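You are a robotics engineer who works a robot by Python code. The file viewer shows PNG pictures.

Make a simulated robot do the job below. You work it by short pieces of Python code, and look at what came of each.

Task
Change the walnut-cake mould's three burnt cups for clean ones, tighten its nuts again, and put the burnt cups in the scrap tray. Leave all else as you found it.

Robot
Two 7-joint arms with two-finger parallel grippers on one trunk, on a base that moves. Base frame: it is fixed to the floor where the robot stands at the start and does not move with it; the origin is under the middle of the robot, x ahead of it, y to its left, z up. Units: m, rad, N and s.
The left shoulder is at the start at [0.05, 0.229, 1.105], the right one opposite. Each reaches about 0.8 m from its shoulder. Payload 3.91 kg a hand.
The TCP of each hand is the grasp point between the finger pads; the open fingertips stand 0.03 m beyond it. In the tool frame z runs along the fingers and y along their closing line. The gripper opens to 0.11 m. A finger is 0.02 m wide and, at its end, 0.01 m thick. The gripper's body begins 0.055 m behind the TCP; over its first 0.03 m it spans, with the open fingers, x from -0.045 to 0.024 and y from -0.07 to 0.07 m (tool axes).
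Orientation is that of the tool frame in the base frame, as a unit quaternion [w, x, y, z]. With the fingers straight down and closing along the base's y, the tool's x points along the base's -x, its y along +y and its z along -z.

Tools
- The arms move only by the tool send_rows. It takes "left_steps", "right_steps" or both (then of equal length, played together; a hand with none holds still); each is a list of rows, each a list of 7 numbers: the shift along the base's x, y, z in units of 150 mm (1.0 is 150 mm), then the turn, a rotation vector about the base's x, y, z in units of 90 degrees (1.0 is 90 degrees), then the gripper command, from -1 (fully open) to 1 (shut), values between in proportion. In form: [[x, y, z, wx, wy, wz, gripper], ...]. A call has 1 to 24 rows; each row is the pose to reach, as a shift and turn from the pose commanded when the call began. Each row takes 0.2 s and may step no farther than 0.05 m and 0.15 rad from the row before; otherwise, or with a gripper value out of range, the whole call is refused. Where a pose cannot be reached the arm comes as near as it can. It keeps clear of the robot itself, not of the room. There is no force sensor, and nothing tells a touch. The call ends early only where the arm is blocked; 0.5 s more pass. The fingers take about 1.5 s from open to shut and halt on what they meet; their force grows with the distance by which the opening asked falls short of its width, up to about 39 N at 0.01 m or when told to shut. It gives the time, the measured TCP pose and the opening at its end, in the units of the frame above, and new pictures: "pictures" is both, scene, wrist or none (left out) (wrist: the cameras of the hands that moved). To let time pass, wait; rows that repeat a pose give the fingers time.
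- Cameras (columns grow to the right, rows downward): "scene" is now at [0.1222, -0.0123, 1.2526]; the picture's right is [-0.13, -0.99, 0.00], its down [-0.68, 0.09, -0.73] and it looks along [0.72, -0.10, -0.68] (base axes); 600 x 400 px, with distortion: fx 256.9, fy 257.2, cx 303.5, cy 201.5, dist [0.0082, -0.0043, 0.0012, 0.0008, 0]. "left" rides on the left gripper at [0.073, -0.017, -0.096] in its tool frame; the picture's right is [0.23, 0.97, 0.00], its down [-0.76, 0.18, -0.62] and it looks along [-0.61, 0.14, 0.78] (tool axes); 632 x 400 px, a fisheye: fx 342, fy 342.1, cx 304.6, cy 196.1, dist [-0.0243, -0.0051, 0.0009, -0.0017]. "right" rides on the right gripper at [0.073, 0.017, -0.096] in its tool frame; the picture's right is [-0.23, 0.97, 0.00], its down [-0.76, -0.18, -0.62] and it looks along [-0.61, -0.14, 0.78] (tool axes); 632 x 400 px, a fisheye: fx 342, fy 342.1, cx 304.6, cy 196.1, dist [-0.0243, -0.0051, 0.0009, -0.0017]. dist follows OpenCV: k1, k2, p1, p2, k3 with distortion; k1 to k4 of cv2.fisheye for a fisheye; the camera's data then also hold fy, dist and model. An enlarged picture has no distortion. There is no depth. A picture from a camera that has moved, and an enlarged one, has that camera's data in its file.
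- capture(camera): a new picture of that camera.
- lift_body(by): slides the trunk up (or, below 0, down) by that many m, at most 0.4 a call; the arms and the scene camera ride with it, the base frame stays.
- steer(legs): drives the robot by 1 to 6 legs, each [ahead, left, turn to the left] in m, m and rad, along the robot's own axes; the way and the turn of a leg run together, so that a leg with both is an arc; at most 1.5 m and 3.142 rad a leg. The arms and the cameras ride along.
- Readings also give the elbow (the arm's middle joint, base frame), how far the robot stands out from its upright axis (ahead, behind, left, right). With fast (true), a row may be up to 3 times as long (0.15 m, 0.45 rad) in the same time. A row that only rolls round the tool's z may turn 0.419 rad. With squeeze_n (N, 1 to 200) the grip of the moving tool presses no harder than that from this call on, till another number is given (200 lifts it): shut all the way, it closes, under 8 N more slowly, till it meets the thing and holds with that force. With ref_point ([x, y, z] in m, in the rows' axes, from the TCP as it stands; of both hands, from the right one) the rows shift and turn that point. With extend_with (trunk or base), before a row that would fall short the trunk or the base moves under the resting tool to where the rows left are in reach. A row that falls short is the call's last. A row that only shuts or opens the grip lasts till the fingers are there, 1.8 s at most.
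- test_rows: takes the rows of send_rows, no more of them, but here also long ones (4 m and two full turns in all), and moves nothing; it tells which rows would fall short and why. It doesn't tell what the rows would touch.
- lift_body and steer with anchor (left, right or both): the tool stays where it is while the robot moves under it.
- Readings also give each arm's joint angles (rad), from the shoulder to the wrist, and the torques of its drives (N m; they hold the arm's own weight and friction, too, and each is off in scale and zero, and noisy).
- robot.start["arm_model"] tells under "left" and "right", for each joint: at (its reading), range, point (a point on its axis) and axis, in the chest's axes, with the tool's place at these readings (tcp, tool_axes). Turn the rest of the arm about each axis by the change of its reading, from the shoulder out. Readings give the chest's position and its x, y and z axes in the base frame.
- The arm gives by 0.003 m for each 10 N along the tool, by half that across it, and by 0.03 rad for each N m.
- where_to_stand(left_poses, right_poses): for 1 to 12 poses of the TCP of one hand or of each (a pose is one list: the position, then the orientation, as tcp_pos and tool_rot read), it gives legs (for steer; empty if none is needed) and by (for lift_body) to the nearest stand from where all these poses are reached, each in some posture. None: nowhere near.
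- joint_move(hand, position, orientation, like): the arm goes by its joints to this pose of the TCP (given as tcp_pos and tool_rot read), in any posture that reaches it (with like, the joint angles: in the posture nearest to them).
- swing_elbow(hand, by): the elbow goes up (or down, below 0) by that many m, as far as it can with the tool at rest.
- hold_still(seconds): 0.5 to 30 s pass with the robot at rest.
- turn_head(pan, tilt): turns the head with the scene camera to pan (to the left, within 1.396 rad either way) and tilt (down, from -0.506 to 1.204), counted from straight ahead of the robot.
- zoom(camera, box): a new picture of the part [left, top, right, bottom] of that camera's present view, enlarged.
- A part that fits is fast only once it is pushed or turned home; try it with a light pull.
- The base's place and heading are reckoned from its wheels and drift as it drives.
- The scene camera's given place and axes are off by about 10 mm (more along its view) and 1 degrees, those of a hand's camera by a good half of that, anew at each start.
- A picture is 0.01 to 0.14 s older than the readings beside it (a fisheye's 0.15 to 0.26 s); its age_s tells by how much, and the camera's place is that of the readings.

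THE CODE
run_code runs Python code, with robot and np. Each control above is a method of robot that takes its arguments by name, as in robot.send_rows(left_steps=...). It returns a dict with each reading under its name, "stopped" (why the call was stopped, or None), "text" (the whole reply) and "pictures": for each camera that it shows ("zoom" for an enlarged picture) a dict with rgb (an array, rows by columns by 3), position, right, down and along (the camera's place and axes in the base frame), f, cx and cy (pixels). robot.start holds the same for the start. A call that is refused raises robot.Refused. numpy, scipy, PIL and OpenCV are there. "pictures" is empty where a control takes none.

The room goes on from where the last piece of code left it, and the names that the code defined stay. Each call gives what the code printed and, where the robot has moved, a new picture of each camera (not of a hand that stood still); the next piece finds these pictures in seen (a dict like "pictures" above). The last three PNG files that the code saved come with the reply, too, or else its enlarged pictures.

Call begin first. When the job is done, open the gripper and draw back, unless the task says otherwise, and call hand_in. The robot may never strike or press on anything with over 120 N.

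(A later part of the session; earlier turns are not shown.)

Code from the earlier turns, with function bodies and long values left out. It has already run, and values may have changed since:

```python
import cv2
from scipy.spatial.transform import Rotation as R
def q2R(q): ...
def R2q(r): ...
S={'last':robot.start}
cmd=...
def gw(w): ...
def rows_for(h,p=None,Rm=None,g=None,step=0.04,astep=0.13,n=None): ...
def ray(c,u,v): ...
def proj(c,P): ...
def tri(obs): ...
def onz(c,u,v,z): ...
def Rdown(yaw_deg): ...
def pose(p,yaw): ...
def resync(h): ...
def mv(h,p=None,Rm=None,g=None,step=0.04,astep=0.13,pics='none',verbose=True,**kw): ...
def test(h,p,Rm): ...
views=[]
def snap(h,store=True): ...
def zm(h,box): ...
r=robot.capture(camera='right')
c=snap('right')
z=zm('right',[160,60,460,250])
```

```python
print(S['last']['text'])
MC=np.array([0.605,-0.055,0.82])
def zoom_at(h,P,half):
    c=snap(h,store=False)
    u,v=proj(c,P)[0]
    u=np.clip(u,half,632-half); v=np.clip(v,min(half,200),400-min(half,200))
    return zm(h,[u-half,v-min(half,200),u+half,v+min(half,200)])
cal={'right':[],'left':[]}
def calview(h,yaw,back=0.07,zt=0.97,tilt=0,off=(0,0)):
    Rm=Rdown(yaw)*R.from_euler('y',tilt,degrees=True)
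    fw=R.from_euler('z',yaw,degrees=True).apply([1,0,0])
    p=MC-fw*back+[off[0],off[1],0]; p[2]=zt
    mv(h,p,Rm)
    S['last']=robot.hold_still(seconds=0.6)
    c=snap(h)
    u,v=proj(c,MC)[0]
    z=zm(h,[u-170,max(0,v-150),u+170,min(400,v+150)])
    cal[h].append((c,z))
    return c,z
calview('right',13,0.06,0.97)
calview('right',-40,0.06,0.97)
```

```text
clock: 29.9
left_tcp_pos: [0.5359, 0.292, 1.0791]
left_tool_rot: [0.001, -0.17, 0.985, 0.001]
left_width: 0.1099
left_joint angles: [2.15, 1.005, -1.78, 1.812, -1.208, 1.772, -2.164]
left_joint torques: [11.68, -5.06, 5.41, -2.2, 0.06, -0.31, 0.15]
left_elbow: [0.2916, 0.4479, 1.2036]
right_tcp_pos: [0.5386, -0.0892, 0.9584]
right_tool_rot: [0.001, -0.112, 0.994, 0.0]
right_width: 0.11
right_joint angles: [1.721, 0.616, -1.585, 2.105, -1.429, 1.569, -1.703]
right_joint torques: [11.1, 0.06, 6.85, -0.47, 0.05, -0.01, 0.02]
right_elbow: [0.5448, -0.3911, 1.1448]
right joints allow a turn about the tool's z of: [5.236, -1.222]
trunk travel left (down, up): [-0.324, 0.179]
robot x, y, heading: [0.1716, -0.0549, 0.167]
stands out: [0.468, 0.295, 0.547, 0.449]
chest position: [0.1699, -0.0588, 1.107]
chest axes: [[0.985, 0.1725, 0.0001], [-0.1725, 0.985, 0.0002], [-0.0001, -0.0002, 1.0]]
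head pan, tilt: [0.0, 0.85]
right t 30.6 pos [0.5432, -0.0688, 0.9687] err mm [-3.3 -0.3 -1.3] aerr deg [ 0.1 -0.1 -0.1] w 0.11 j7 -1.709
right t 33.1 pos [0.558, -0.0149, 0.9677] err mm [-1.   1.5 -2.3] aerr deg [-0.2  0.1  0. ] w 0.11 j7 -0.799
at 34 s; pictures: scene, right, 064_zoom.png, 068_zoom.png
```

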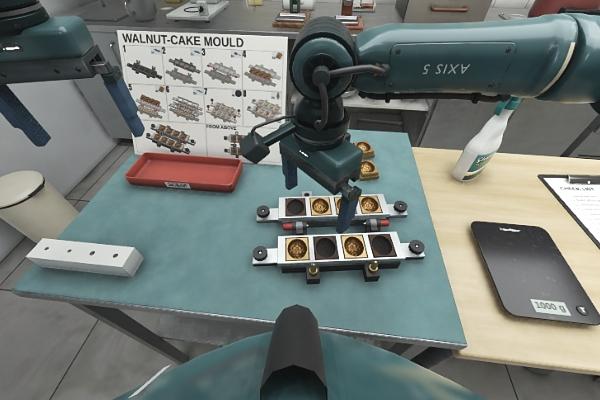

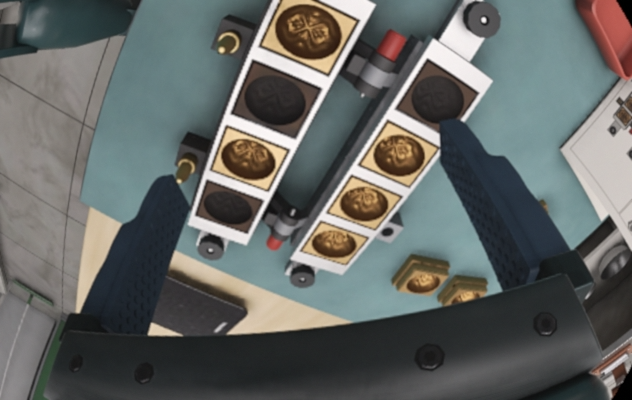

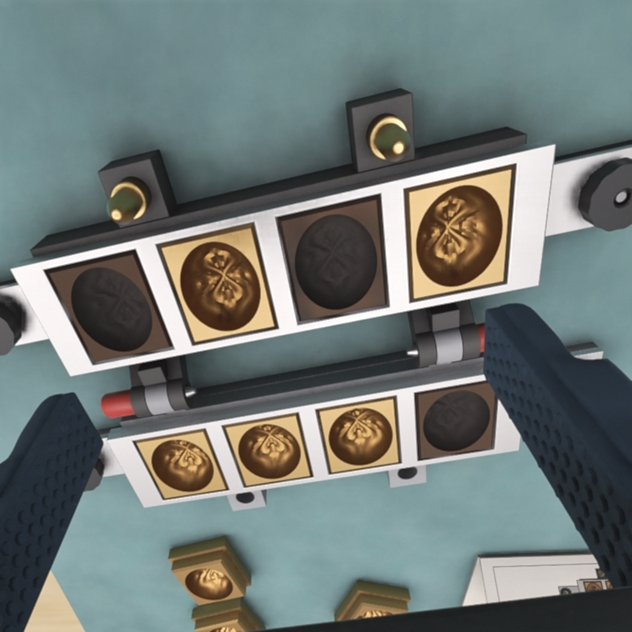

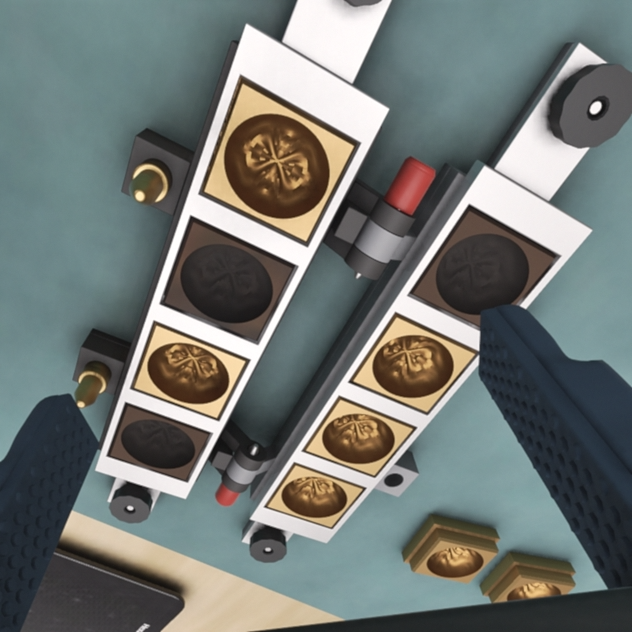

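```python
calview('right',-100,0.06,0.97)
calview('right',-167,0.04,0.97)
calview('right',-225,0.05,0.96)
```

```text
right t 35.9 pos [0.6141, 0.0047, 0.9679] err mm [-1.3  0.6 -2.1] aerr deg [ 0.  -0.   0.2] w 0.11 j7 0.061
right t 38.7 pos [0.6416, -0.047, 0.9684] err mm [-2.4 -1.  -1.6] aerr deg [ 0.2  0.  -0.1] w 0.11 j7 1.101
right t 41.4 pos [0.6389, -0.09, 0.9582] err mm [-1.5  0.4 -1.8] aerr deg [-0.1  0.  -0.4] w 0.11 j7 2.077
at 42 s; pictures: scene, right, 073_zoom.png, 077_zoom.png, 081_zoom.png
```

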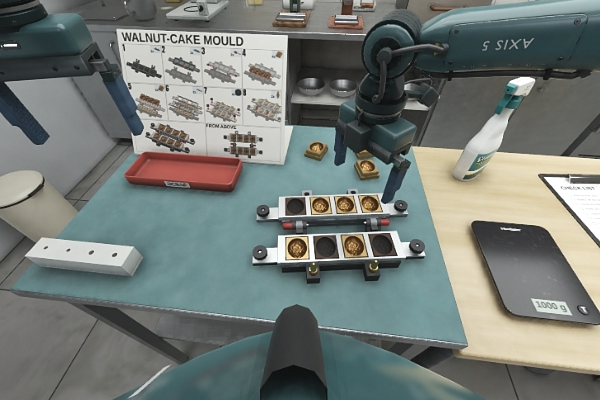

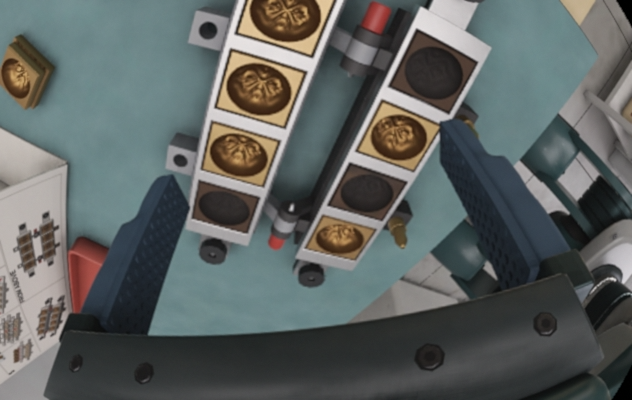

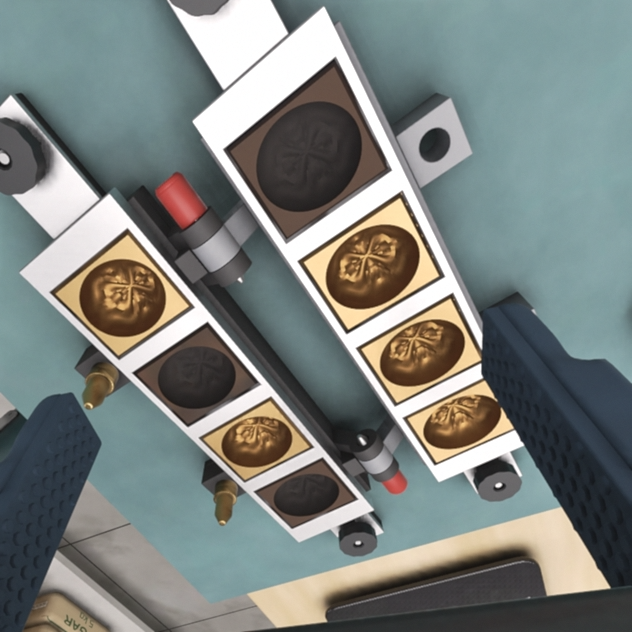

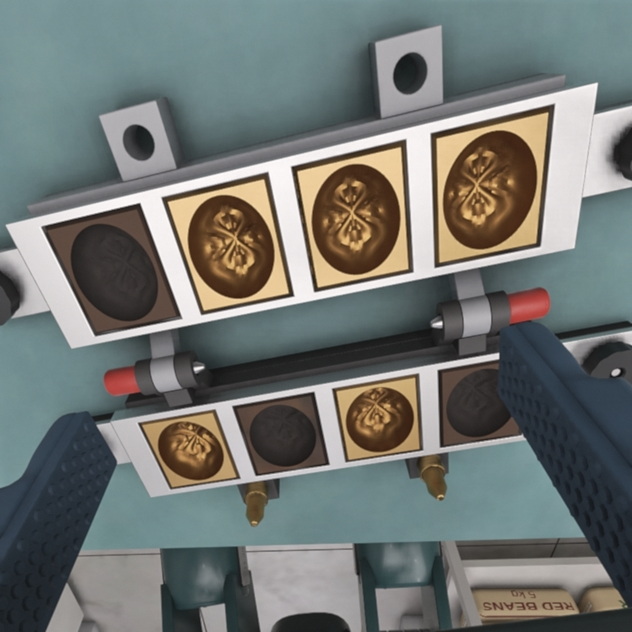

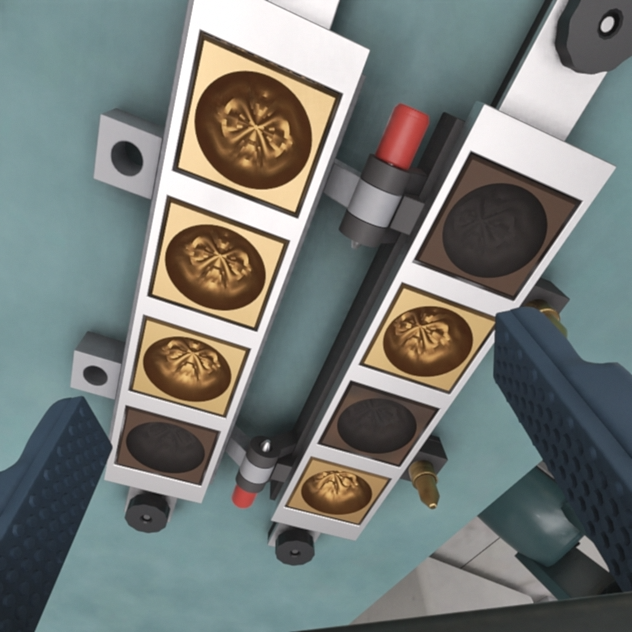

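```python
from scipy.optimize import least_squares
from scipy.ndimage import map_coordinates
Dcam={'right':np.zeros(6),'left':np.zeros(6)}
def fix(c,D=None,dv=None):
    h=c['hand']; D=Dcam[h] if D is None else D
    Rt=c['Rt']; o=dict(c)
    Rw=Rt*R.from_rotvec(D[3:])*Rt.inv()
    pos=np.array(c['position'])+Rt.apply(D[:3])
    if dv is not None:
        Rv=R.from_rotvec(dv[3:]); pos=c['tcp']+Rv.apply(pos-c['tcp'])+dv[:3]; Rw=Rv*Rw
    o['position']=pos
    for k in('right','down','along'): o[k]=Rw.apply(np.array(c[k],float))
    return o
man=[dict(NnR=(12,268),NnL=(555,146),NfL=(540,285),NfR=(70,375),FnR=(108,441),FfR=(144,507),FfL=(519,450)),
dict(NnL=(247,24),NfL=(389,106),NfR=(186,497),NnR=(96,471),FnL=(484,165),FfL=(592,231),FfR=(329,543),FnR=(253,518)),
dict(FfL=(324,7),FnL=(193,120),FnR=(439,481),NfL=(109,194),NnL=(20,272),NnR=(299,542),NfR=(366,505)),
dict(FfL=(6,224),FfR=(598,83),FnR=(576,248),FnL=(72,348),NfL=(110,423),NnL=(151,497)),
dict(FnR=(369,48),FnL=(201,502),FfL=(105,478),NfR=(483,103),NnR=(616,167),NnL=(357,540),NfL=(273,519))]
names=['NnR','NnL','NfL','NfR','FnR','FnL','FfL','FfR']
Z=[z for c,z in cal['right']]
P0=np.array([tri([(Z[i],*m[n]) for i,m in enumerate(man) if n in m])[0] for n in names])
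def res(x):
    D=x[:6]; P=x[6:30].reshape(8,3); dv=x[30:].reshape(-1,6); o=[]
    for i,m in enumerate(man):
        c=fix(Z[i],D,dv[i])
        for n,uv in m.items(): o+=list(proj(c,P[names.index(n)])[0]-uv)
    o+=list(D[:3]/0.005)+list(D[3:]/0.01)+list((dv[:,:3]/0.0007).ravel())+list((dv[:,3:]/0.002).ravel())
    return np.array(o)
s=least_squares(res,np.r_[np.zeros(6),P0.ravel(),np.zeros(30)],x_scale=0.001)
print(np.round(s.x[:6],4)); Pc=s.x[6:30].reshape(8,3)
for n,p in zip(names,Pc): print(n,np.round(p,4))
print(np.round(s.x[30:].reshape(-1,6)*1000,1)); print(np.std(s.fun[:70]))
Dcam['right']=s.x[:6].copy()
for a,b in((0,1),(3,2),(4,5),(7,6),(0,3),(1,2),(4,7),(5,6),(0,4),(1,5)): 
    d=Pc[b]-Pc[a]; print(names[a],names[b],round(np.linalg.norm(d),4),round(np.degrees(np.arctan2(d[1],d[0])),2))
```

```text
[ 0.0012  0.     -0.      0.002   0.0041 -0.0032]
NnR [ 0.5521 -0.189   0.8432]
NnL [0.5029 0.0406 0.8424]
NfL [0.5597 0.0534 0.8423]
NfR [ 0.609  -0.1771  0.8407]
FnR [ 0.6547 -0.1676  0.8428]
FnL [0.6049 0.0628 0.8416]
FfL [0.6626 0.0749 0.842 ]
FfR [ 0.7119 -0.1553  0.8423]
[[-1.1 -0.2 -0.1 -0.6  0.9  0.5]
 [ 0.3  0.1 -0.4  0.9 -0.1 -1.1]
 [ 0.6 -0.9  0.9 -1.6 -0.6  1.7]
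 [-0.1  0.6 -1.   1.1  0.2  0.8]
 [ 0.2  0.4  0.6  0.1 -0.2 -1.7]]
0.9655481566011318
NnR NnL 0.2348 102.1
NfR NfL 0.2357 102.07
FnR FnL 0.2357 102.19
FfR FfL 0.2354 102.09
NnR NfR 0.0582 11.77
NnL NfL 0.0583 12.62
FnR FfR 0.0586 12.07
FnL FfL 0.059 11.83
NnR FnR 0.1048 11.79
NnL FnL 0.1044 12.24
at 42 s; pictures: none, as the robot has not moved
```

```python
M={'o':np.array([Pc[:,0].mean(),Pc[:,1].mean(),0.]),'yaw':12.1}
def W(u,v,z): return M['o']+R.from_euler('z',M['yaw'],degrees=True).apply([u,v,z])
def U(P): return R.from_euler('z',-M['yaw'],degrees=True).apply(np.array(P)-M['o'])
Zc=[fix(Z[i],s.x[:6],s.x[30:].reshape(-1,6)[i]) for i in range(5)]
def T(name,*obs):
    P,e=tri([(Zc[i],u,v) for i,u,v in obs]); print(name,np.round(U(P)*1000,1),e); return P
T('NL',(0,621,197),(2,3,158),(4,295,548))
T('FL',(1,597,106),(4,147,518))
T('NR',(1,130,509),(2,358,543),(3,617,372),(4,609,23))
T('FR',(1,267,549),(2,498,485))
T('pinR',(0,114,216),(1,80,406),(2,224,524),(3,441,498))
T('pinL',(0,398,149),(1,139,197),(2,88,408),(3,254,524),(4,434,507))
T('holeL',(0,407,473),(2,434,144),(3,138,143),(4,95,375))
T('holeR',(0,245,497),(1,394,480),(3,410,73),(4,127,157))
for n,p in zip(names,Pc): print(n,np.round(U(p)*1000,1))
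print(M)
# side view of mould from the right end
r=mv('right',[0.64,-0.15,0.97],Rdown(-150))
r=mv('right',[0.58,-0.2,0.95],Rdown(-60))
r=mv('right',W(-0.10,-0.13,0.90),Rdown(12.1))
S['last']=robot.hold_still(seconds=0.6)
z5=zoom_at('right',W(-0.052,-0.152,0.83),70)
z6=zoom_at('right',W(0.052,-0.152,0.83),50)
```

```text
NL [-52.3 152.6 832.2] [0.3, 0.9, 0.8]
FL [ 51.9 152.7 834.5] [0.1, 0.1]
NR [ -52.1 -152.7  834.6] [0.7, 0.7, 0.7, 0.7]
FR [  52.3 -157.   830.8] [0.3, 0.3]
pinR [-97.3 -55.3 862.9] [0.2, 0.7, 1.0, 0.9]
pinL [-97.3  53.7 863.5] [0.6, 0.4, 0.6, 1.1, 0.6]
holeL [ 97.6  54.2 831.3] [0.4, 0.2, 0.4, 0.1]
holeR [ 97.4 -54.4 831.1] [0.1, 0.5, 0.5, 0.1]
NnR [ -81.5 -117.3  843.2]
NnL [-81.6 117.5 842.4]
NfL [-23.3 118.  842.3]
NfR [ -23.4 -117.7  840.7]
FnR [  23.2 -117.9  842.8]
FnL [ 22.9 117.8 841.6]
FfL [ 81.8 117.5 842. ]
FfR [  81.8 -117.9  842.3]
{'o': array([ 0.60722495, -0.05717036,  0.        ]), 'yaw': 12.1}
right t 44.5 pos [0.6389, -0.149, 0.9684] err mm [-1.1  1.  -1.6] aerr deg [-0.1 -0.1  0.3] w 0.11 j7 0.702
right t 47.6 pos [0.58, -0.1999, 0.9481] err mm [ 0.   0.1 -1.9] aerr deg [ 0.1 -0.3  0.4] w 0.11 j7 -0.787
right t 50.0 pos [0.5335, -0.2048, 0.8992] err mm [-3.2  0.4 -0.8] aerr deg [ 0.3 -0.2 -0. ] w 0.11 j7 -1.916
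at 51 s; pictures: scene, right, 088_zoom.png, 090_zoom.png
```

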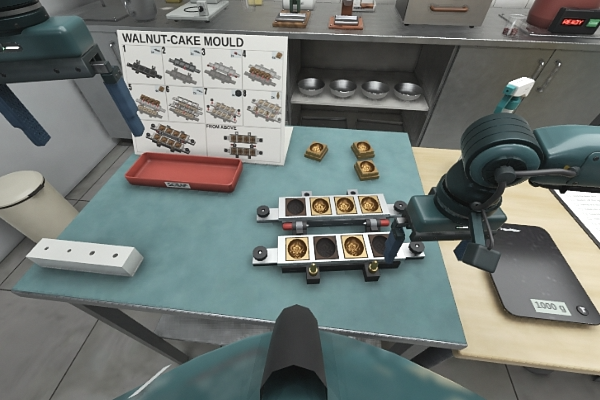

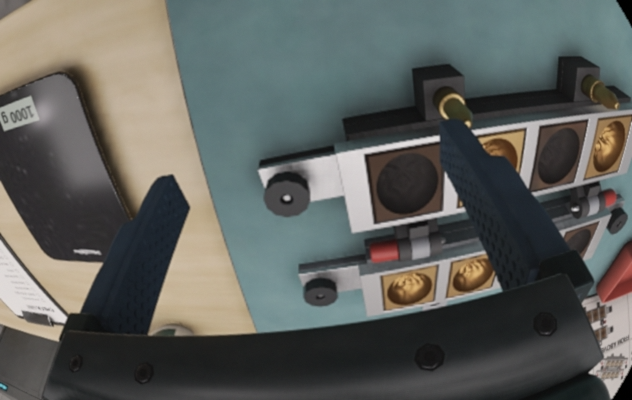

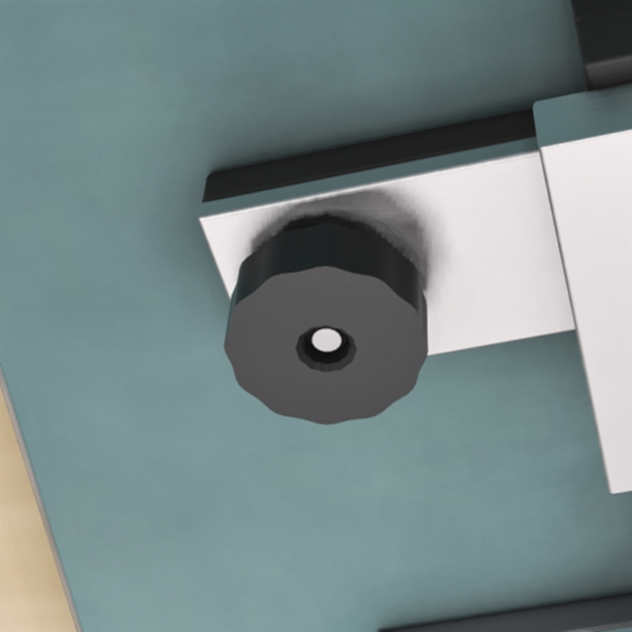

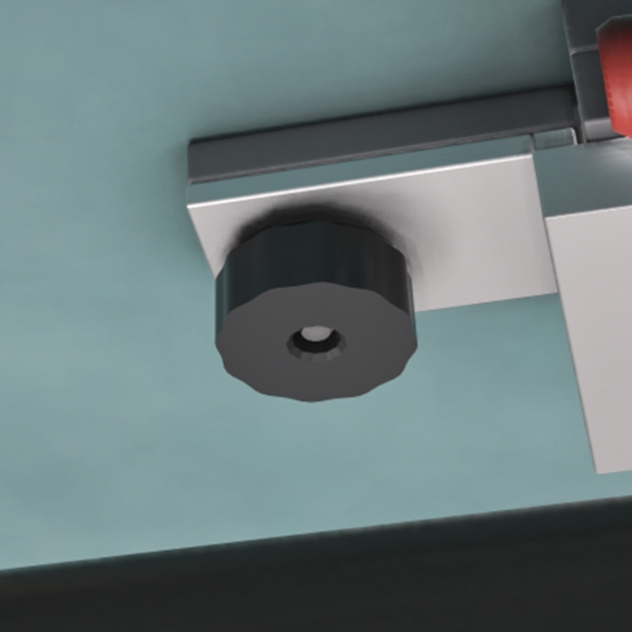

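```python
r=mv('right',[0.53,-0.22,1.0],Rdown(12))
r=mv('right',[0.52,-0.36,1.05],Rdown(12))
r=mv('left',[0.54,0.1,1.02],Rdown(12))
calview('left',12,0.06,0.97)
calview('left',75,0.06,0.97)
calview('left',135,0.04,0.97)
```

```text
right t 51.7 pos [0.529, -0.2215, 0.9999] err mm [-1.  -1.5 -0.1] aerr deg [ 0.1 -0.2 -0.1] w 0.11 j7 -1.976
right t 53.0 pos [0.5202, -0.3613, 1.0514] err mm [ 0.2 -1.3  1.4] aerr deg [ 0.3 -0.2  0.1] w 0.11 j7 -2.407
left t 54.6 pos [0.5394, 0.0982, 1.0211] err mm [-0.6 -1.8  1.1] aerr deg [ 0.  -0.1 -0.2] w 0.1099 j7 -1.794
left t 56.1 pos [0.5455, -0.0675, 0.9715] err mm [-0.8 -0.   1.5] aerr deg [ 0.2 -0.1  0.1] w 0.1099 j7 -1.56
left t 58.9 pos [0.5894, -0.1142, 0.97] err mm [-0.1 -1.2  0. ] aerr deg [ 0.   0.2 -0.2] w 0.1099 j7 -0.628
left t 61.6 pos [0.6327, -0.0854, 0.9717] err mm [-0.6 -2.1  1.7] aerr deg [-0.2 -0.2  0.1] w 0.1099 j7 0.227
at 62 s; pictures: scene, right, left, 098_zoom.png, 102_zoom.png, 106_zoom.png
```

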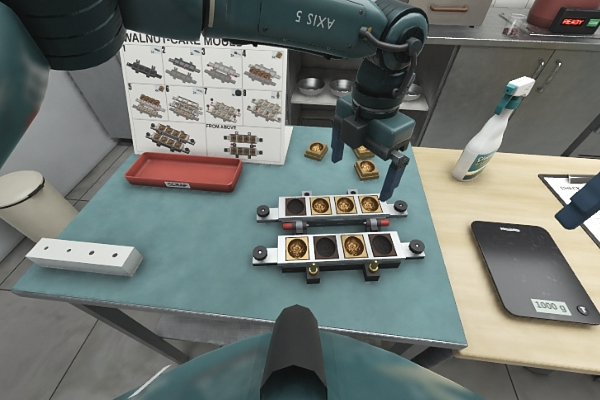

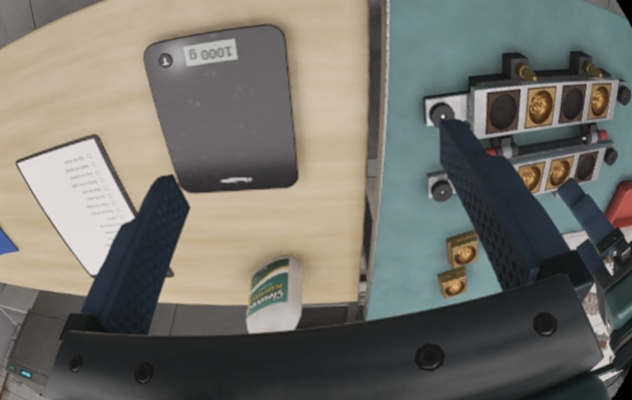

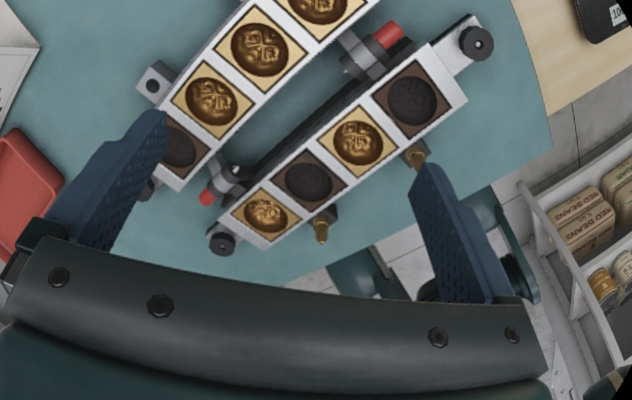

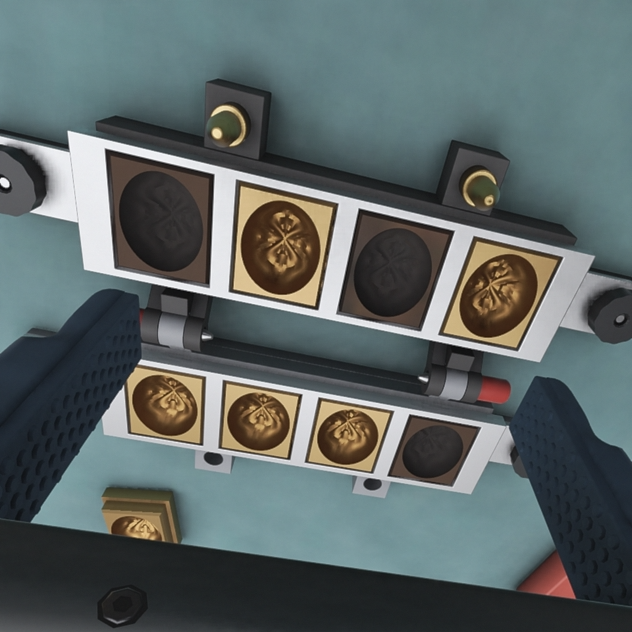

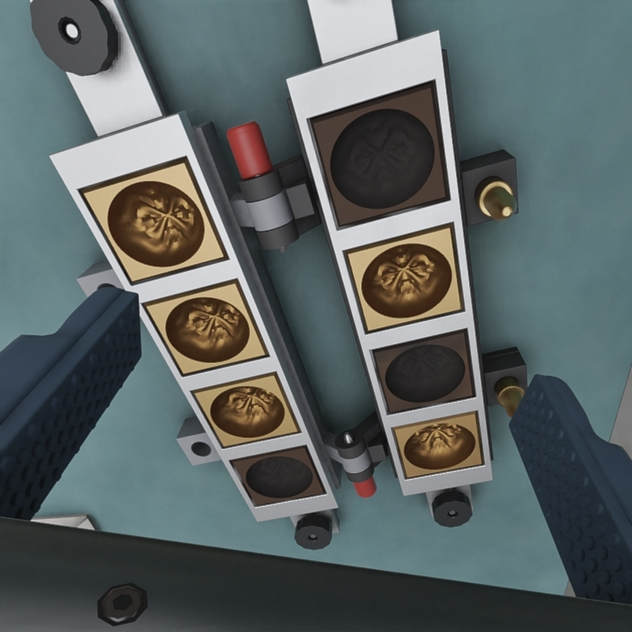

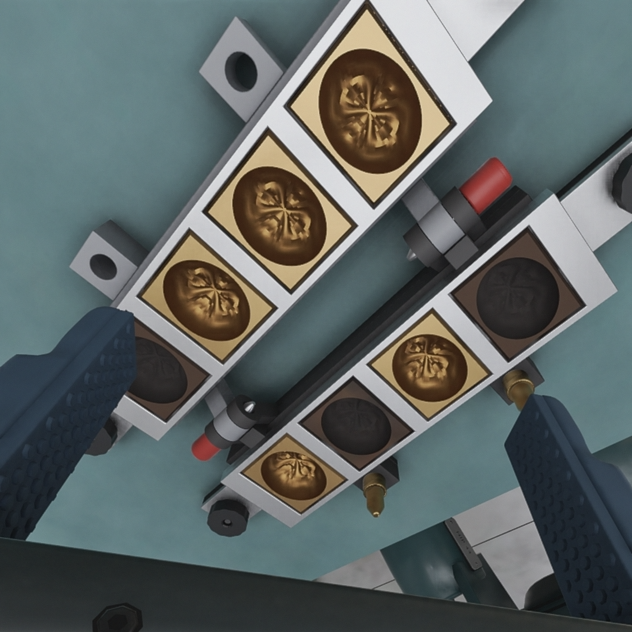

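```python
calview('left',200,0.04,0.97)
calview('left',262,0.06,0.96)
```

```text
left t 64.4 pos [0.6435, -0.0423, 0.9698] err mm [ 0.9 -1.  -0.2] aerr deg [-0.2  0.1  0.1] w 0.1099 j7 1.22
left t 67.2 pos [0.6137, 0.0038, 0.9601] err mm [ 0.3 -0.6  0.1] aerr deg [ 0.2 -0.  -0. ] w 0.1099 j7 2.313
at 68 s; pictures: scene, left, 111_zoom.png, 115_zoom.png
```

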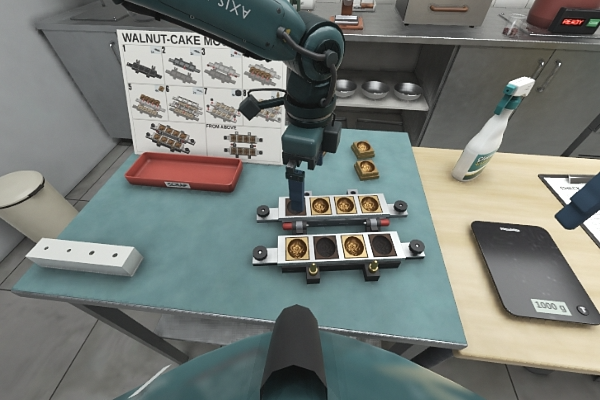

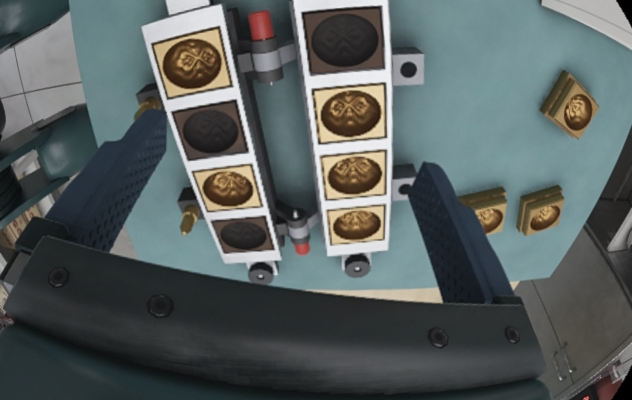

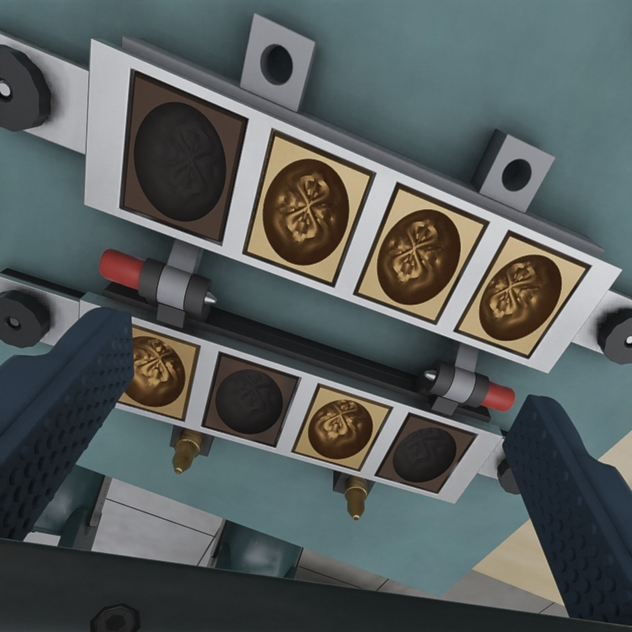

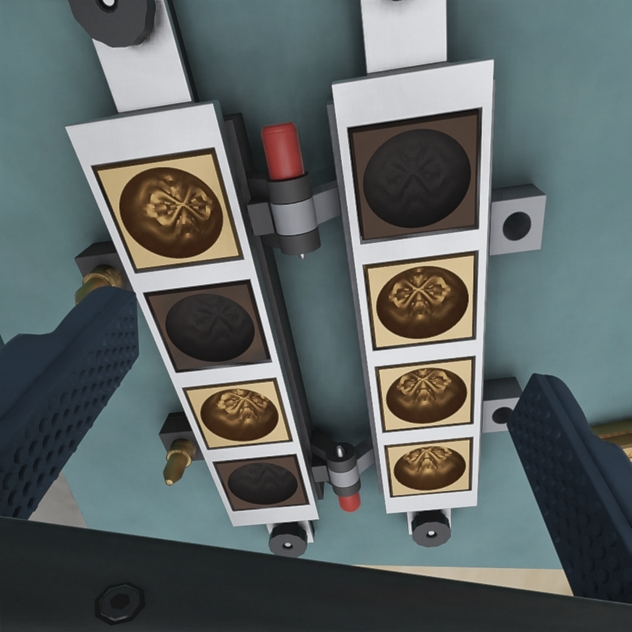

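```python
manL=[dict(NnR=(68,130),NnL=(594,255),NfL=(540,362),NfR=(84,269),FfR=(104,434),FfL=(471,494),FnL=(503,425),sNR=(4,183),sNL=(620,319),hR=(213,458),hL=(372,484)),
dict(FfR=(50,156),FnR=(180,114),FnL=(329,506),FfL=(256,521),NfR=(287,79),NnR=(439,31),NnL=(491,480),NfL=(404,495),sFR=(72,31),hL=(201,449)),
dict(FnR=(492,100),FnL=(158,440),NfR=(552,193),NnR=(617,290),NnL=(291,527),NfL=(222,481),hR=(240,71),hL=(103,266)),
dict(FfL=(92,38),FnL=(85,205),FfR=(621,268),FnR=(549,373),NnR=(455,504),sFL=(4,90),sFR=(629,340),hL=(277,64),hR=(516,175),sNL=(14,322)),
dict(NnL=(66,126),NfL=(215,103),NfR=(313,520),NnR=(232,526),FnL=(332,85),FfL=(494,60),FfR=(477,506),FnR=(386,512),hL=(516,226),sNR=(288,545),sFR=(431,533))]
man[0].update(sNL=(621,197),hL=(407,473),hR=(245,497)); man[1].update(sFL=(597,106),sNR=(130,509),hR=(394,480)); man[2].update(sNL=(3,158),sFR=(498,485),sNR=(358,543),hL=(434,144)); man[3].update(sNR=(617,372),hL=(138,143),hR=(410,73)); man[4].update(sNR=(609,23),hL=(95,375),hR=(127,157))
ZZ=Z+[z for c,z in cal['left']]; mm=man+manL
def model(g):
    ox,oy,yaw,zt,hl,hw,hd,sv,sz,hu,hv,hz=g
    d={}
    for n in names:
        d[n]=[(-hd if n[0]=='N' else hd)+(-hw if n[1]=='n' else hw), hl if n[2]=='L' else -hl, zt]
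    for n in('NL','NR','FL','FR'): d['s'+n]=[-hd if n[0]=='N' else hd, sv if n[1]=='L' else -sv, sz]
    d['hL']=[hu,hv,hz]; d['hR']=[hu,-hv,hz]
    Rz=R.from_euler('z',yaw)
    return {k:Rz.apply(v)+[ox,oy,0] for k,v in d.items()}
def res(x):
    D={'right':x[:6],'left':x[6:12]}; P=model(x[12:24]); dv=x[24:].reshape(-1,6); o=[]
    for i,m in enumerate(mm):
        c=fix(ZZ[i],D[ZZ[i]['hand']],dv[i])
        for n,uv in m.items(): o+=list(proj(c,P[n])[0]-uv)
    for h in D: o+=list(D[h][:3]/0.004)+list(D[h][3:]/0.01)
    o+=list((dv[:,:3]/0.0007).ravel())+list((dv[:,3:]/0.002).ravel())
    return np.array(o)
g0=[0.6072,-0.0572,np.radians(12.1),0.842,0.1177,0.0292,0.0523,0.1527,0.834,0.0975,0.0543,0.831]
s=least_squares(res,np.r_[np.zeros(12),g0,np.zeros(60)],x_scale=0.001)
print(np.round(s.x[:12].reshape(2,6),4)); print(np.round(s.x[12:24],4),np.degrees(s.x[14]))
dvs=s.x[24:].reshape(-1,6); print(np.round(dvs*1000,1)); nn=sum(len(m) for m in mm)*2; print(np.std(s.fun[:nn]),np.abs(s.fun[:nn]).max())
cov=np.linalg.inv(s.jac.T@s.jac); print(np.round(np.sqrt(np.diag(cov))[:24]*1000,2))
Dcam['right']=s.x[:6].copy(); Dcam['left']=s.x[6:12].copy(); G=s.x[12:24].copy()
M['o']=np.array([G[0],G[1],0]); M['yaw']=np.degrees(G[2])
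Zc=[fix(ZZ[i],None,dvs[i]) for i in range(10)]
```

```text
[[ 0.0002 -0.0004  0.0039  0.003   0.0054 -0.007 ]
 [-0.0008  0.0042 -0.0039  0.004   0.011   0.0015]]
[ 0.6069 -0.0575  0.2153  0.8393  0.1171  0.0292  0.0521  0.1517  0.831
  0.097   0.054   0.8283] 12.33509409575656
[[-1.5 -0.5  0.1 -0.3  1.3  0.5]
 [ 0.1 -0.2 -0.4  1.1  0.1 -1. ]
 [ 0.3 -1.1  0.6 -1.8 -0.1  1.6]
 [-0.3  0.3 -1.2  0.9  0.6 -0.2]
 [-0.  -0.   0.8  0.1 -0.4 -0.6]
 [ 0.4 -0.2  0.3  0.  -1.2 -1.8]
 [-0.   0.5  0.2 -0.4 -0.6  3.1]
 [ 0.4  0.4 -0.3  0.4 -0.  -1.8]
 [-0.3 -0.1 -0.2 -0.4 -0.3 -0.9]
 [ 0.9  1.   0.2  1.5 -0.6  1.4]]
1.0818711739724634 7.246146656076178
[2.32 1.06 2.84 2.01 1.85 6.67 2.27 1.06 2.84 2.19 1.93 6.67 0.29 0.26
 6.68 4.93 2.1  0.53 0.94 2.73 5.06 1.75 0.98 5.1 ]
at 68 s; pictures: none, as the robot has not moved
```

```python
for uv in [(106,149),(214,175),(210,287),(114,267),(235,181),(338,203),(321,310),(230,292),(358,209),(454,231),(421,331),(337,314),(474,236),(563,256),(518,351),(439,334)]:
    print(np.round(U(onz(Zc[5],*uv,G[3]))*1000,1))
def calview2(h,p,Rm,target=None):
    mv(h,p,Rm)
    S['last']=robot.hold_still(seconds=0.6)
    c=snap(h)
    u,v=proj(c,W(0,0,0.84) if target is None else target)[0]
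    u=np.clip(u,150,480); v=np.clip(v,130,200)
    z=zm(h,[u-150,v-130,u+150,v+130])
    cal[h].append((c,z))
def Rt_(yaw,ty=0,tx=0): return Rdown(yaw)*R.from_euler('y',ty,degrees=True)*R.from_euler('x',tx,degrees=True)
calview2('left',W(0.0,0.16,0.93),Rt_(282,-12))
calview2('left',W(0.0,0.05,1.02),Rt_(282,28))
calview2('left',W(0.0,0.0,0.98),Rt_(192,20))
```

```text
[ -77.6 -102.7  839.3]
[-77.4 -58.6 839.3]
[-26.6 -58.2 839.3]
[ -26.8 -103.3  839.3]
[-77.  -49.7 839.3]
[-77.9  -4.7 839.3]
[-26.6  -3.2 839.3]
[-26.2 -48.5 839.3]
[-77.4   4.4 839.3]
[-77.7  49.2 839.3]
[-26.3  49.5 839.3]
[-26.2   5.1 839.3]
[-77.6  58.9 839.3]
[-78.  103.  839.3]
[-26.3 103.4 839.3]
[-26.7  59.1 839.3]
left t 69.1 pos [0.5729, 0.0983, 0.9307] err mm [ 0.2 -0.5  0.7] aerr deg [-0.3 -0.2  0.1] w 0.1099 j7 2.51
left t 71.5 pos [0.5977, -0.0113, 1.0219] err mm [ 1.5 -2.7  1.9] aerr deg [-0.1  0.1 -0. ] w 0.1099 j7 2.676
left t 75.0 pos [0.6058, -0.0585, 0.9805] err mm [-1.1 -1.   0.5] aerr deg [-0.1  0.1 -0.2] w 0.1099 j7 1.628
at 76 s; pictures: scene, left, 120_zoom.png, 124_zoom.png, 128_zoom.png
```

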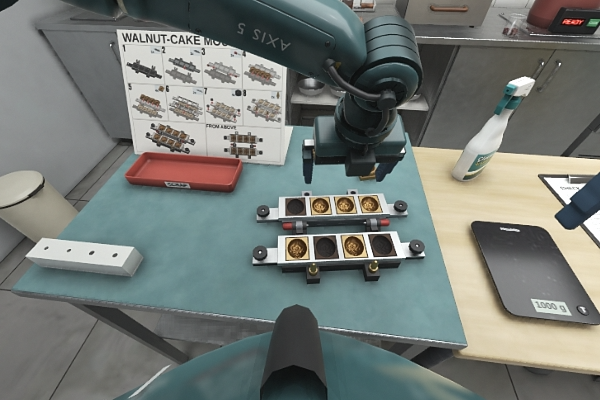

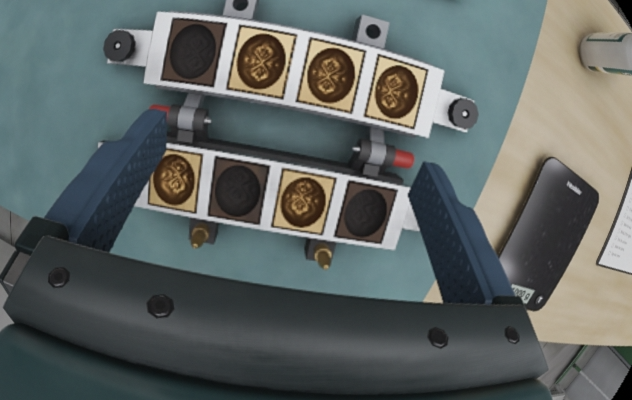

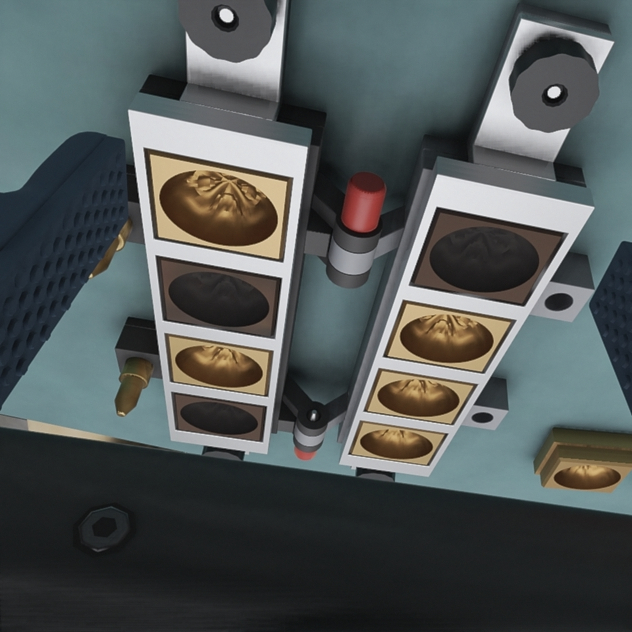

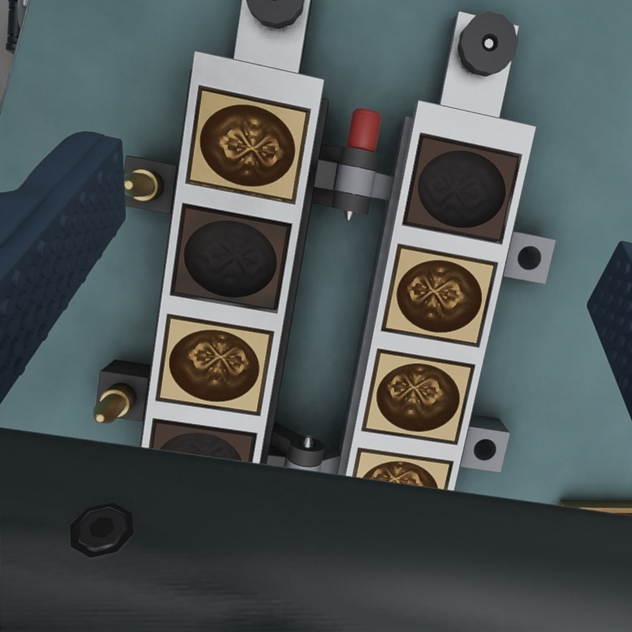

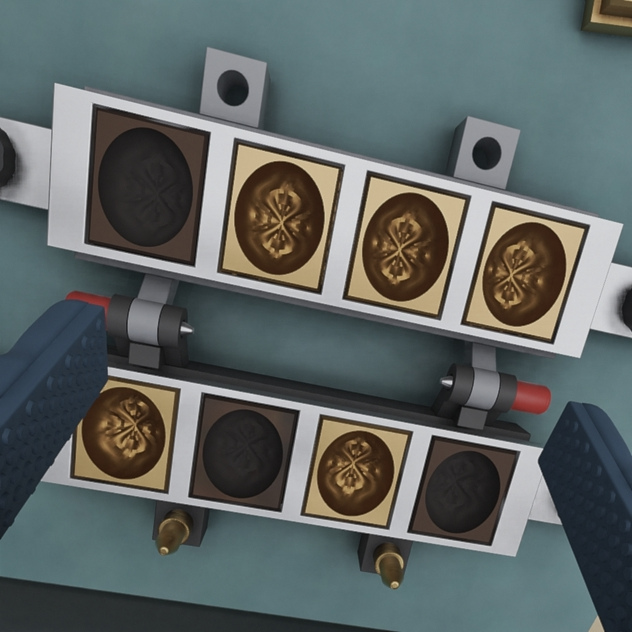

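```python
mv('left',W(-0.03,0.03,0.99),Rt_(100))
calview2('left',W(-0.05,0.09,0.93),Rt_(12,0),W(0,0.06,0.84))
calview2('left',W(-0.08,-0.06,0.93),Rt_(12,0),W(0,-0.06,0.84))
calview2('left',W(-0.08,0.05,0.98),Rt_(12,0,-18))
mv('left',[0.5,0.28,1.05],Rt_(12))
calview2('right',W(-0.06,-0.08,0.93),Rt_(12,0),W(0,-0.06,0.84))
calview2('right',W(-0.07,0.07,0.93),Rt_(12,0),W(0,0.06,0.84))
calview2('right',W(0.0,0.0,1.0),Rt_(12,25))
calview2('right',W(-0.05,-0.05,0.98),Rt_(12,0,18))
mv('right',W(0,0,1.0),Rt_(-80))
calview2('right',W(0.0,0.14,0.94),Rt_(-80,-5))
calview2('right',W(0.0,0.0,0.99),Rt_(-168,20))
```

```text
left t 78.6 pos [0.5704, -0.0357, 0.9899] err mm [-0.8 -1.1 -0.1] aerr deg [ 0.3  0.4 -0.3] w 0.1099 j7 -0.143
left t 81.4 pos [0.5388, 0.0187, 0.9307] err mm [-0.  -1.1  0.7] aerr deg [-0.1 -0.1 -0.4] w 0.1099 j7 -1.583
left t 83.3 pos [0.5424, -0.1336, 0.9309] err mm [ 0.9 -0.4  0.9] aerr deg [ 0.2  0.1 -0.2] w 0.1099 j7 -1.485
left t 85.1 pos [0.5167, -0.0258, 0.9811] err mm [-1.3 -0.1  1.1] aerr deg [ 0.1 -0.  -0.1] w 0.1099 j7 -1.494
left t 87.7 pos [0.4992, 0.279, 1.0497] err mm [-0.8 -1.  -0.3] aerr deg [ 0.2  0.  -0.2] w 0.1099 j7 -2.176
right t 89.6 pos [0.5628, -0.1511, 0.9274] err mm [-2.5 -2.6 -2.6] aerr deg [ 0.  -0.2 -0.1] w 0.11 j7 -1.874
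right t 91.5 pos [0.5217, -0.0063, 0.9266] err mm [-1.8 -2.2 -3.4] aerr deg [ 0.  -0.2 -0.1] w 0.11 j7 -1.573
right t 93.4 pos [0.6075, -0.0565, 0.9966] err mm [ 0.6  1.  -3.4] aerr deg [ 0.6  0.3 -0.1] w 0.11 j7 -2.084
right t 95.6 pos [0.5653, -0.1155, 0.9778] err mm [-3.4  1.5 -2.2] aerr deg [0.3 0.3 0. ] w 0.11 j7 -1.756
right t 99.1 pos [0.605, -0.0577, 0.9996] err mm [-1.9 -0.2 -0.4] aerr deg [ 0.1 -0.2 -0. ] w 0.11 j7 -0.326
right t 100.5 pos [0.5758, 0.076, 0.9356] err mm [-1.2 -3.3 -4.4] aerr deg [-0.  -0.2 -0.2] w 0.11 j7 -0.187
right t 104.2 pos [0.6056, -0.0582, 0.9869] err mm [-1.3 -0.7 -3.1] aerr deg [-0.   0.1 -0.1] w 0.11 j7 1.475
at 105 s; pictures: scene, right, left, 159_zoom.png, 164_zoom.png, 168_zoom.png
```

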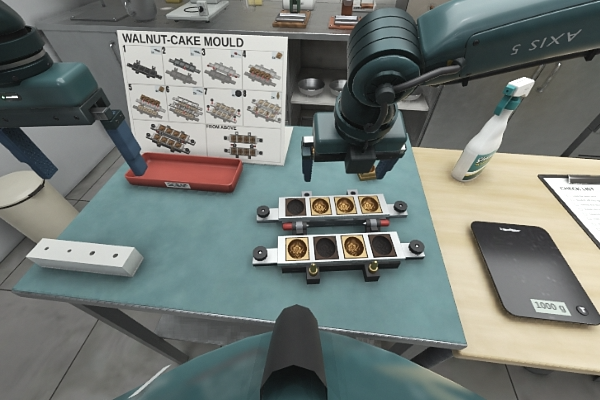

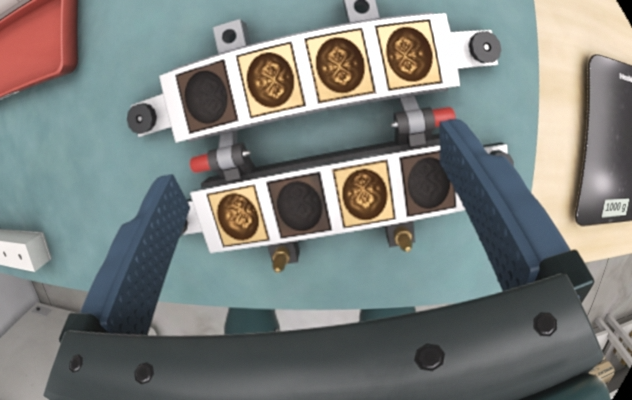

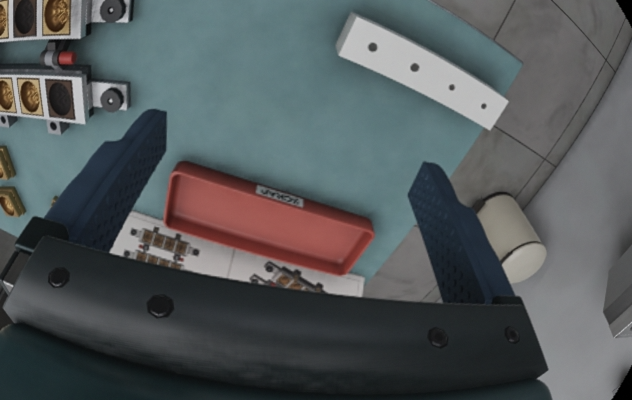

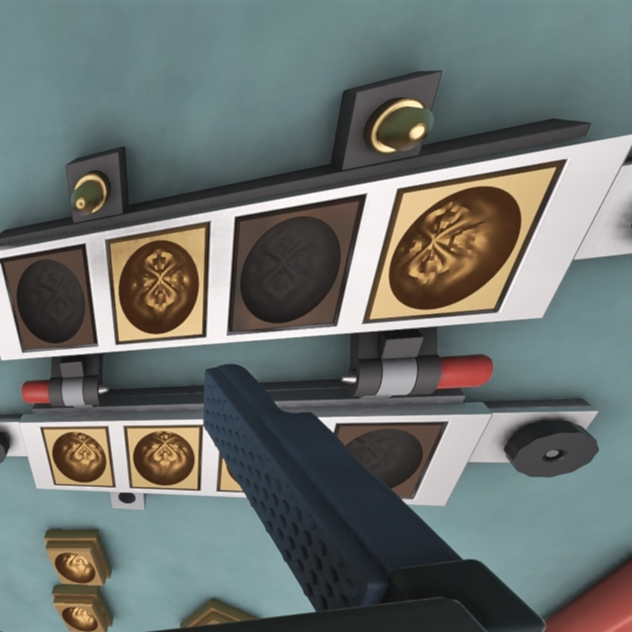

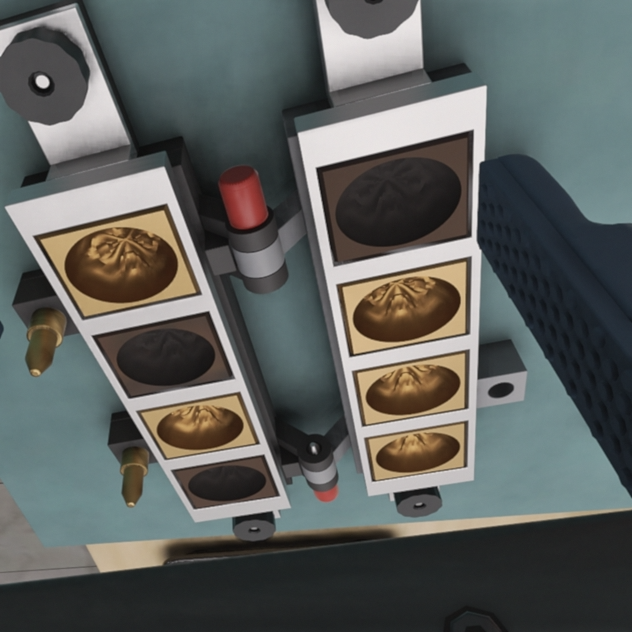

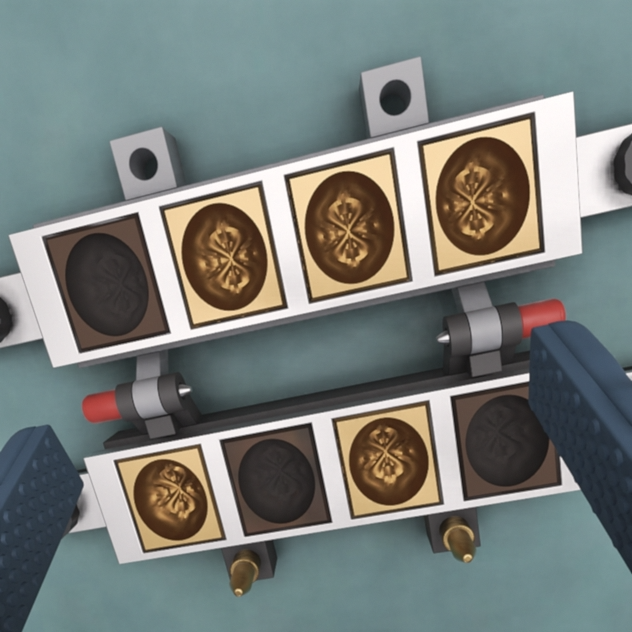

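```python
ZZ=[z for c,z in cal['right']]+[z for c,z in cal['left']]
# edge model: g=(ox,oy,yaw,zt,hd,pitch,wa,wb)
def edge_pts(g,halves=(-1,1)):
    ox,oy,yaw,zt,hd,pt,wa,wb=g
    P=[];Tn=[];N=[]
    ts=np.linspace(-0.75,0.75,5)
    for sgn in halves:
        for k in range(4):
            cu,cv=sgn*hd,(k-1.5)*pt
            for e in(-1,1):
                for t in ts:
                    P.append([cu+e*wa,cv+t*wb,zt]); Tn.append([0,1,0]); N.append([e,0,0])
                    P.append([cu+t*wa,cv+e*wb,zt]); Tn.append([1,0,0]); N.append([0,e,0])
    Rz=R.from_euler('z',yaw)
    return Rz.apply(P)+[ox,oy,0],Rz.apply(Tn),Rz.apply(N)
def find_edges(c,P,Tn,N,rng=6,bright=110,contrast=50):
    im=c['rgb'].astype(float); gr=cv2.GaussianBlur(im.min(2),(0,0),0.7); sat=im.max(2)-im.min(2)
    uv=proj(c,P); t=proj(c,P+Tn*1e-3)-uv; t/=np.linalg.norm(t,axis=1)[:,None]
    n=np.stack([t[:,1],-t[:,0]],1); sg=np.sign(((proj(c,P+N*1e-3)-uv)*n).sum(1)); n*=sg[:,None]
    ss=np.arange(-rng-3,rng+3.01,0.25); out=[]
    H,Wd=gr.shape
    for i in range(len(P)):
        if not(rng+5<uv[i,0]<Wd-rng-5 and rng+5<uv[i,1]<H-rng-5): continue
        pr=0;ps=0
        for k in(-1.5,0,1.5):
            q=uv[i]+ss[:,None]*n[i]+k*t[i]
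            pr=pr+map_coordinates(gr,[q[:,1],q[:,0]],order=1)/3; ps=ps+map_coordinates(sat,[q[:,1],q[:,0]],order=1)/3
        d=np.gradient(pr); d2=d.copy(); d2[:12]=0; d2[-12:]=0
        j=int(np.argmax(d2))
        if j<12 or j>len(ss)-13: continue
        hi=pr[j+8]; lo=pr[j-8]
        if hi<bright or hi-lo<contrast or ps[j+10]>28: continue
        w=np.maximum(d[j-5:j+6],0)**2; sj=(ss[j-5:j+6]*w).sum()/w.sum()
        out.append((i,uv[i]+sj*n[i],n[i]))
    return out
g=np.array([G[0],G[1],G[2],G[3],0.0521,0.0539,0.0255,0.0223])
nv=len(ZZ); x=np.r_[Dcam['right'],Dcam['left'],g,np.zeros(nv*6)]
for it,rng in enumerate((10,6,4,3)):
    P,Tn,N=edge_pts(x[12:20]); dv=x[20:].reshape(-1,6); D={'right':x[:6],'left':x[6:12]}
    E=[]
    for i,z in enumerate(ZZ):
        e=find_edges(fix(z,D[z['hand']],dv[i]),P,Tn,N,rng)
        E.append((np.array([a[0] for a in e]),np.array([a[1] for a in e]),np.array([a[2] for a in e])))
    def res(x):
        P,_,_=edge_pts(x[12:20]); dv=x[20:].reshape(-1,6); D={'right':x[:6],'left':x[6:12]}; o=[]
        for i,z in enumerate(ZZ):
            idx,q,n=E[i]
            rr=((proj(fix(z,D[z['hand']],dv[i]),P[idx])-q)*n).sum(1)/0.7
            o.append(np.sign(rr)*np.sqrt(np.log1p(rr**2)))
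        for h in D: o+=[D[h][:3]/0.004,D[h][3:]/0.01]
        o+=[(dv[:,:3]/0.0007).ravel(),(dv[:,3:]/0.002).ravel()]
        return np.concatenate(o)
    s=least_squares(res,x,x_scale=0.001,max_nfev=25); x=s.x
    ne=sum(len(e[0]) for e in E); print(it,[len(e[0]) for e in E],np.median(np.abs(s.fun[:ne]))*0.7)
print(np.round(x[:12].reshape(2,6),4)); print(np.round(x[12:20],4),np.degrees(x[14]))
dvs=x[20:].reshape(-1,6); print(np.round(dvs*1000,1)); print(np.round(dvs.std(0)*1000,2))
cov=np.linalg.inv(s.jac.T@s.jac); print(np.round(np.sqrt(np.diag(cov))[:20]*1000,2))
```

```text
0 [158, 158, 154, 154, 159, 101, 120, 157, 130, 160, 155, 158, 160, 151, 153, 160, 160, 138, 156, 105, 121, 130] 0.11155469693548253
1 [158, 158, 154, 153, 159, 100, 121, 157, 133, 160, 155, 157, 160, 153, 153, 160, 160, 138, 156, 106, 122, 130] 0.1062605283346077
2 [158, 158, 154, 153, 159, 100, 121, 157, 133, 160, 155, 157, 160, 153, 153, 160, 160, 138, 156, 107, 122, 130] 0.10874178040677858
3 [158, 157, 154, 153, 159, 100, 121, 157, 134, 160, 155, 157, 160, 153, 153, 160, 160, 138, 156, 107, 122, 130] 0.10782234520667862
[[ 0.0008  0.0001  0.0108  0.0039  0.003  -0.003 ]
 [-0.      0.0052  0.0034  0.0038  0.0071  0.0075]]
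[ 0.6067 -0.0575  0.2109  0.8332  0.0519  0.0538  0.0257  0.0223] 12.081593681354834
[[-1.4  0.1  0.4  0.5  0.4 -1.3]
 [ 0.6  0.3 -0.5  0.8 -0.9  1. ]
 [ 0.3 -1.5  0.2 -0.8  0.4 -0. ]
 [-0.9 -0.2 -0.5  0.5 -0.1 -0.6]
 [-0.4 -0.4  0.9 -0.1  0.8  0.3]
 [ 1.  -0.6 -0.5 -0.3 -0.9 -0.1]
 [-1.3 -0.8  0.1 -0.2 -0.1  0.7]
 [-0.   0.3 -0.5  1.   0.6 -1.4]
 [-0.4 -0.7 -0.5 -1.3  0.3  1.3]
 [-0.6 -0.3  0.   0.8  1.1  1. ]
 [ 0.4  0.   0.6  1.2  0.  -1.1]
 [ 0.5 -0.3  0.6 -0.6 -1.  -0.3]
 [ 0.4  0.6 -0.  -0.1 -0.2  1.1]
 [ 0.5  0.6 -0.3  0.4  0.1  0.3]
 [-0.5  0.   0.2 -0.3  0.6  0.3]
 [ 0.8  1.2  0.3 -0.   0.5  0.2]
 [ 0.9  0.4  0.1  0.6 -0.   0.7]
 [ 0.3  0.7 -0.5  1.8 -0.3 -0.3]
 [-0.1  0.4  0.  -0.5  0.5 -0.8]
 [ 0.4 -0.1  0.1 -0.6 -1.2 -1. ]
 [ 0.2  0.4  0.   0.6 -0.2 -2.2]
 [-0.5 -0.1 -0.4 -0.4  1.5  1.6]]
[0.66 0.58 0.4  0.74 0.66 0.97]
[0.47 0.36 0.92 0.76 0.76 2.17 0.49 0.38 0.94 0.77 0.77 2.18 0.16 0.16
 2.1  0.82 0.16 0.16 0.08 0.07]
at 105 s; pictures: none, as the robot has not moved
```

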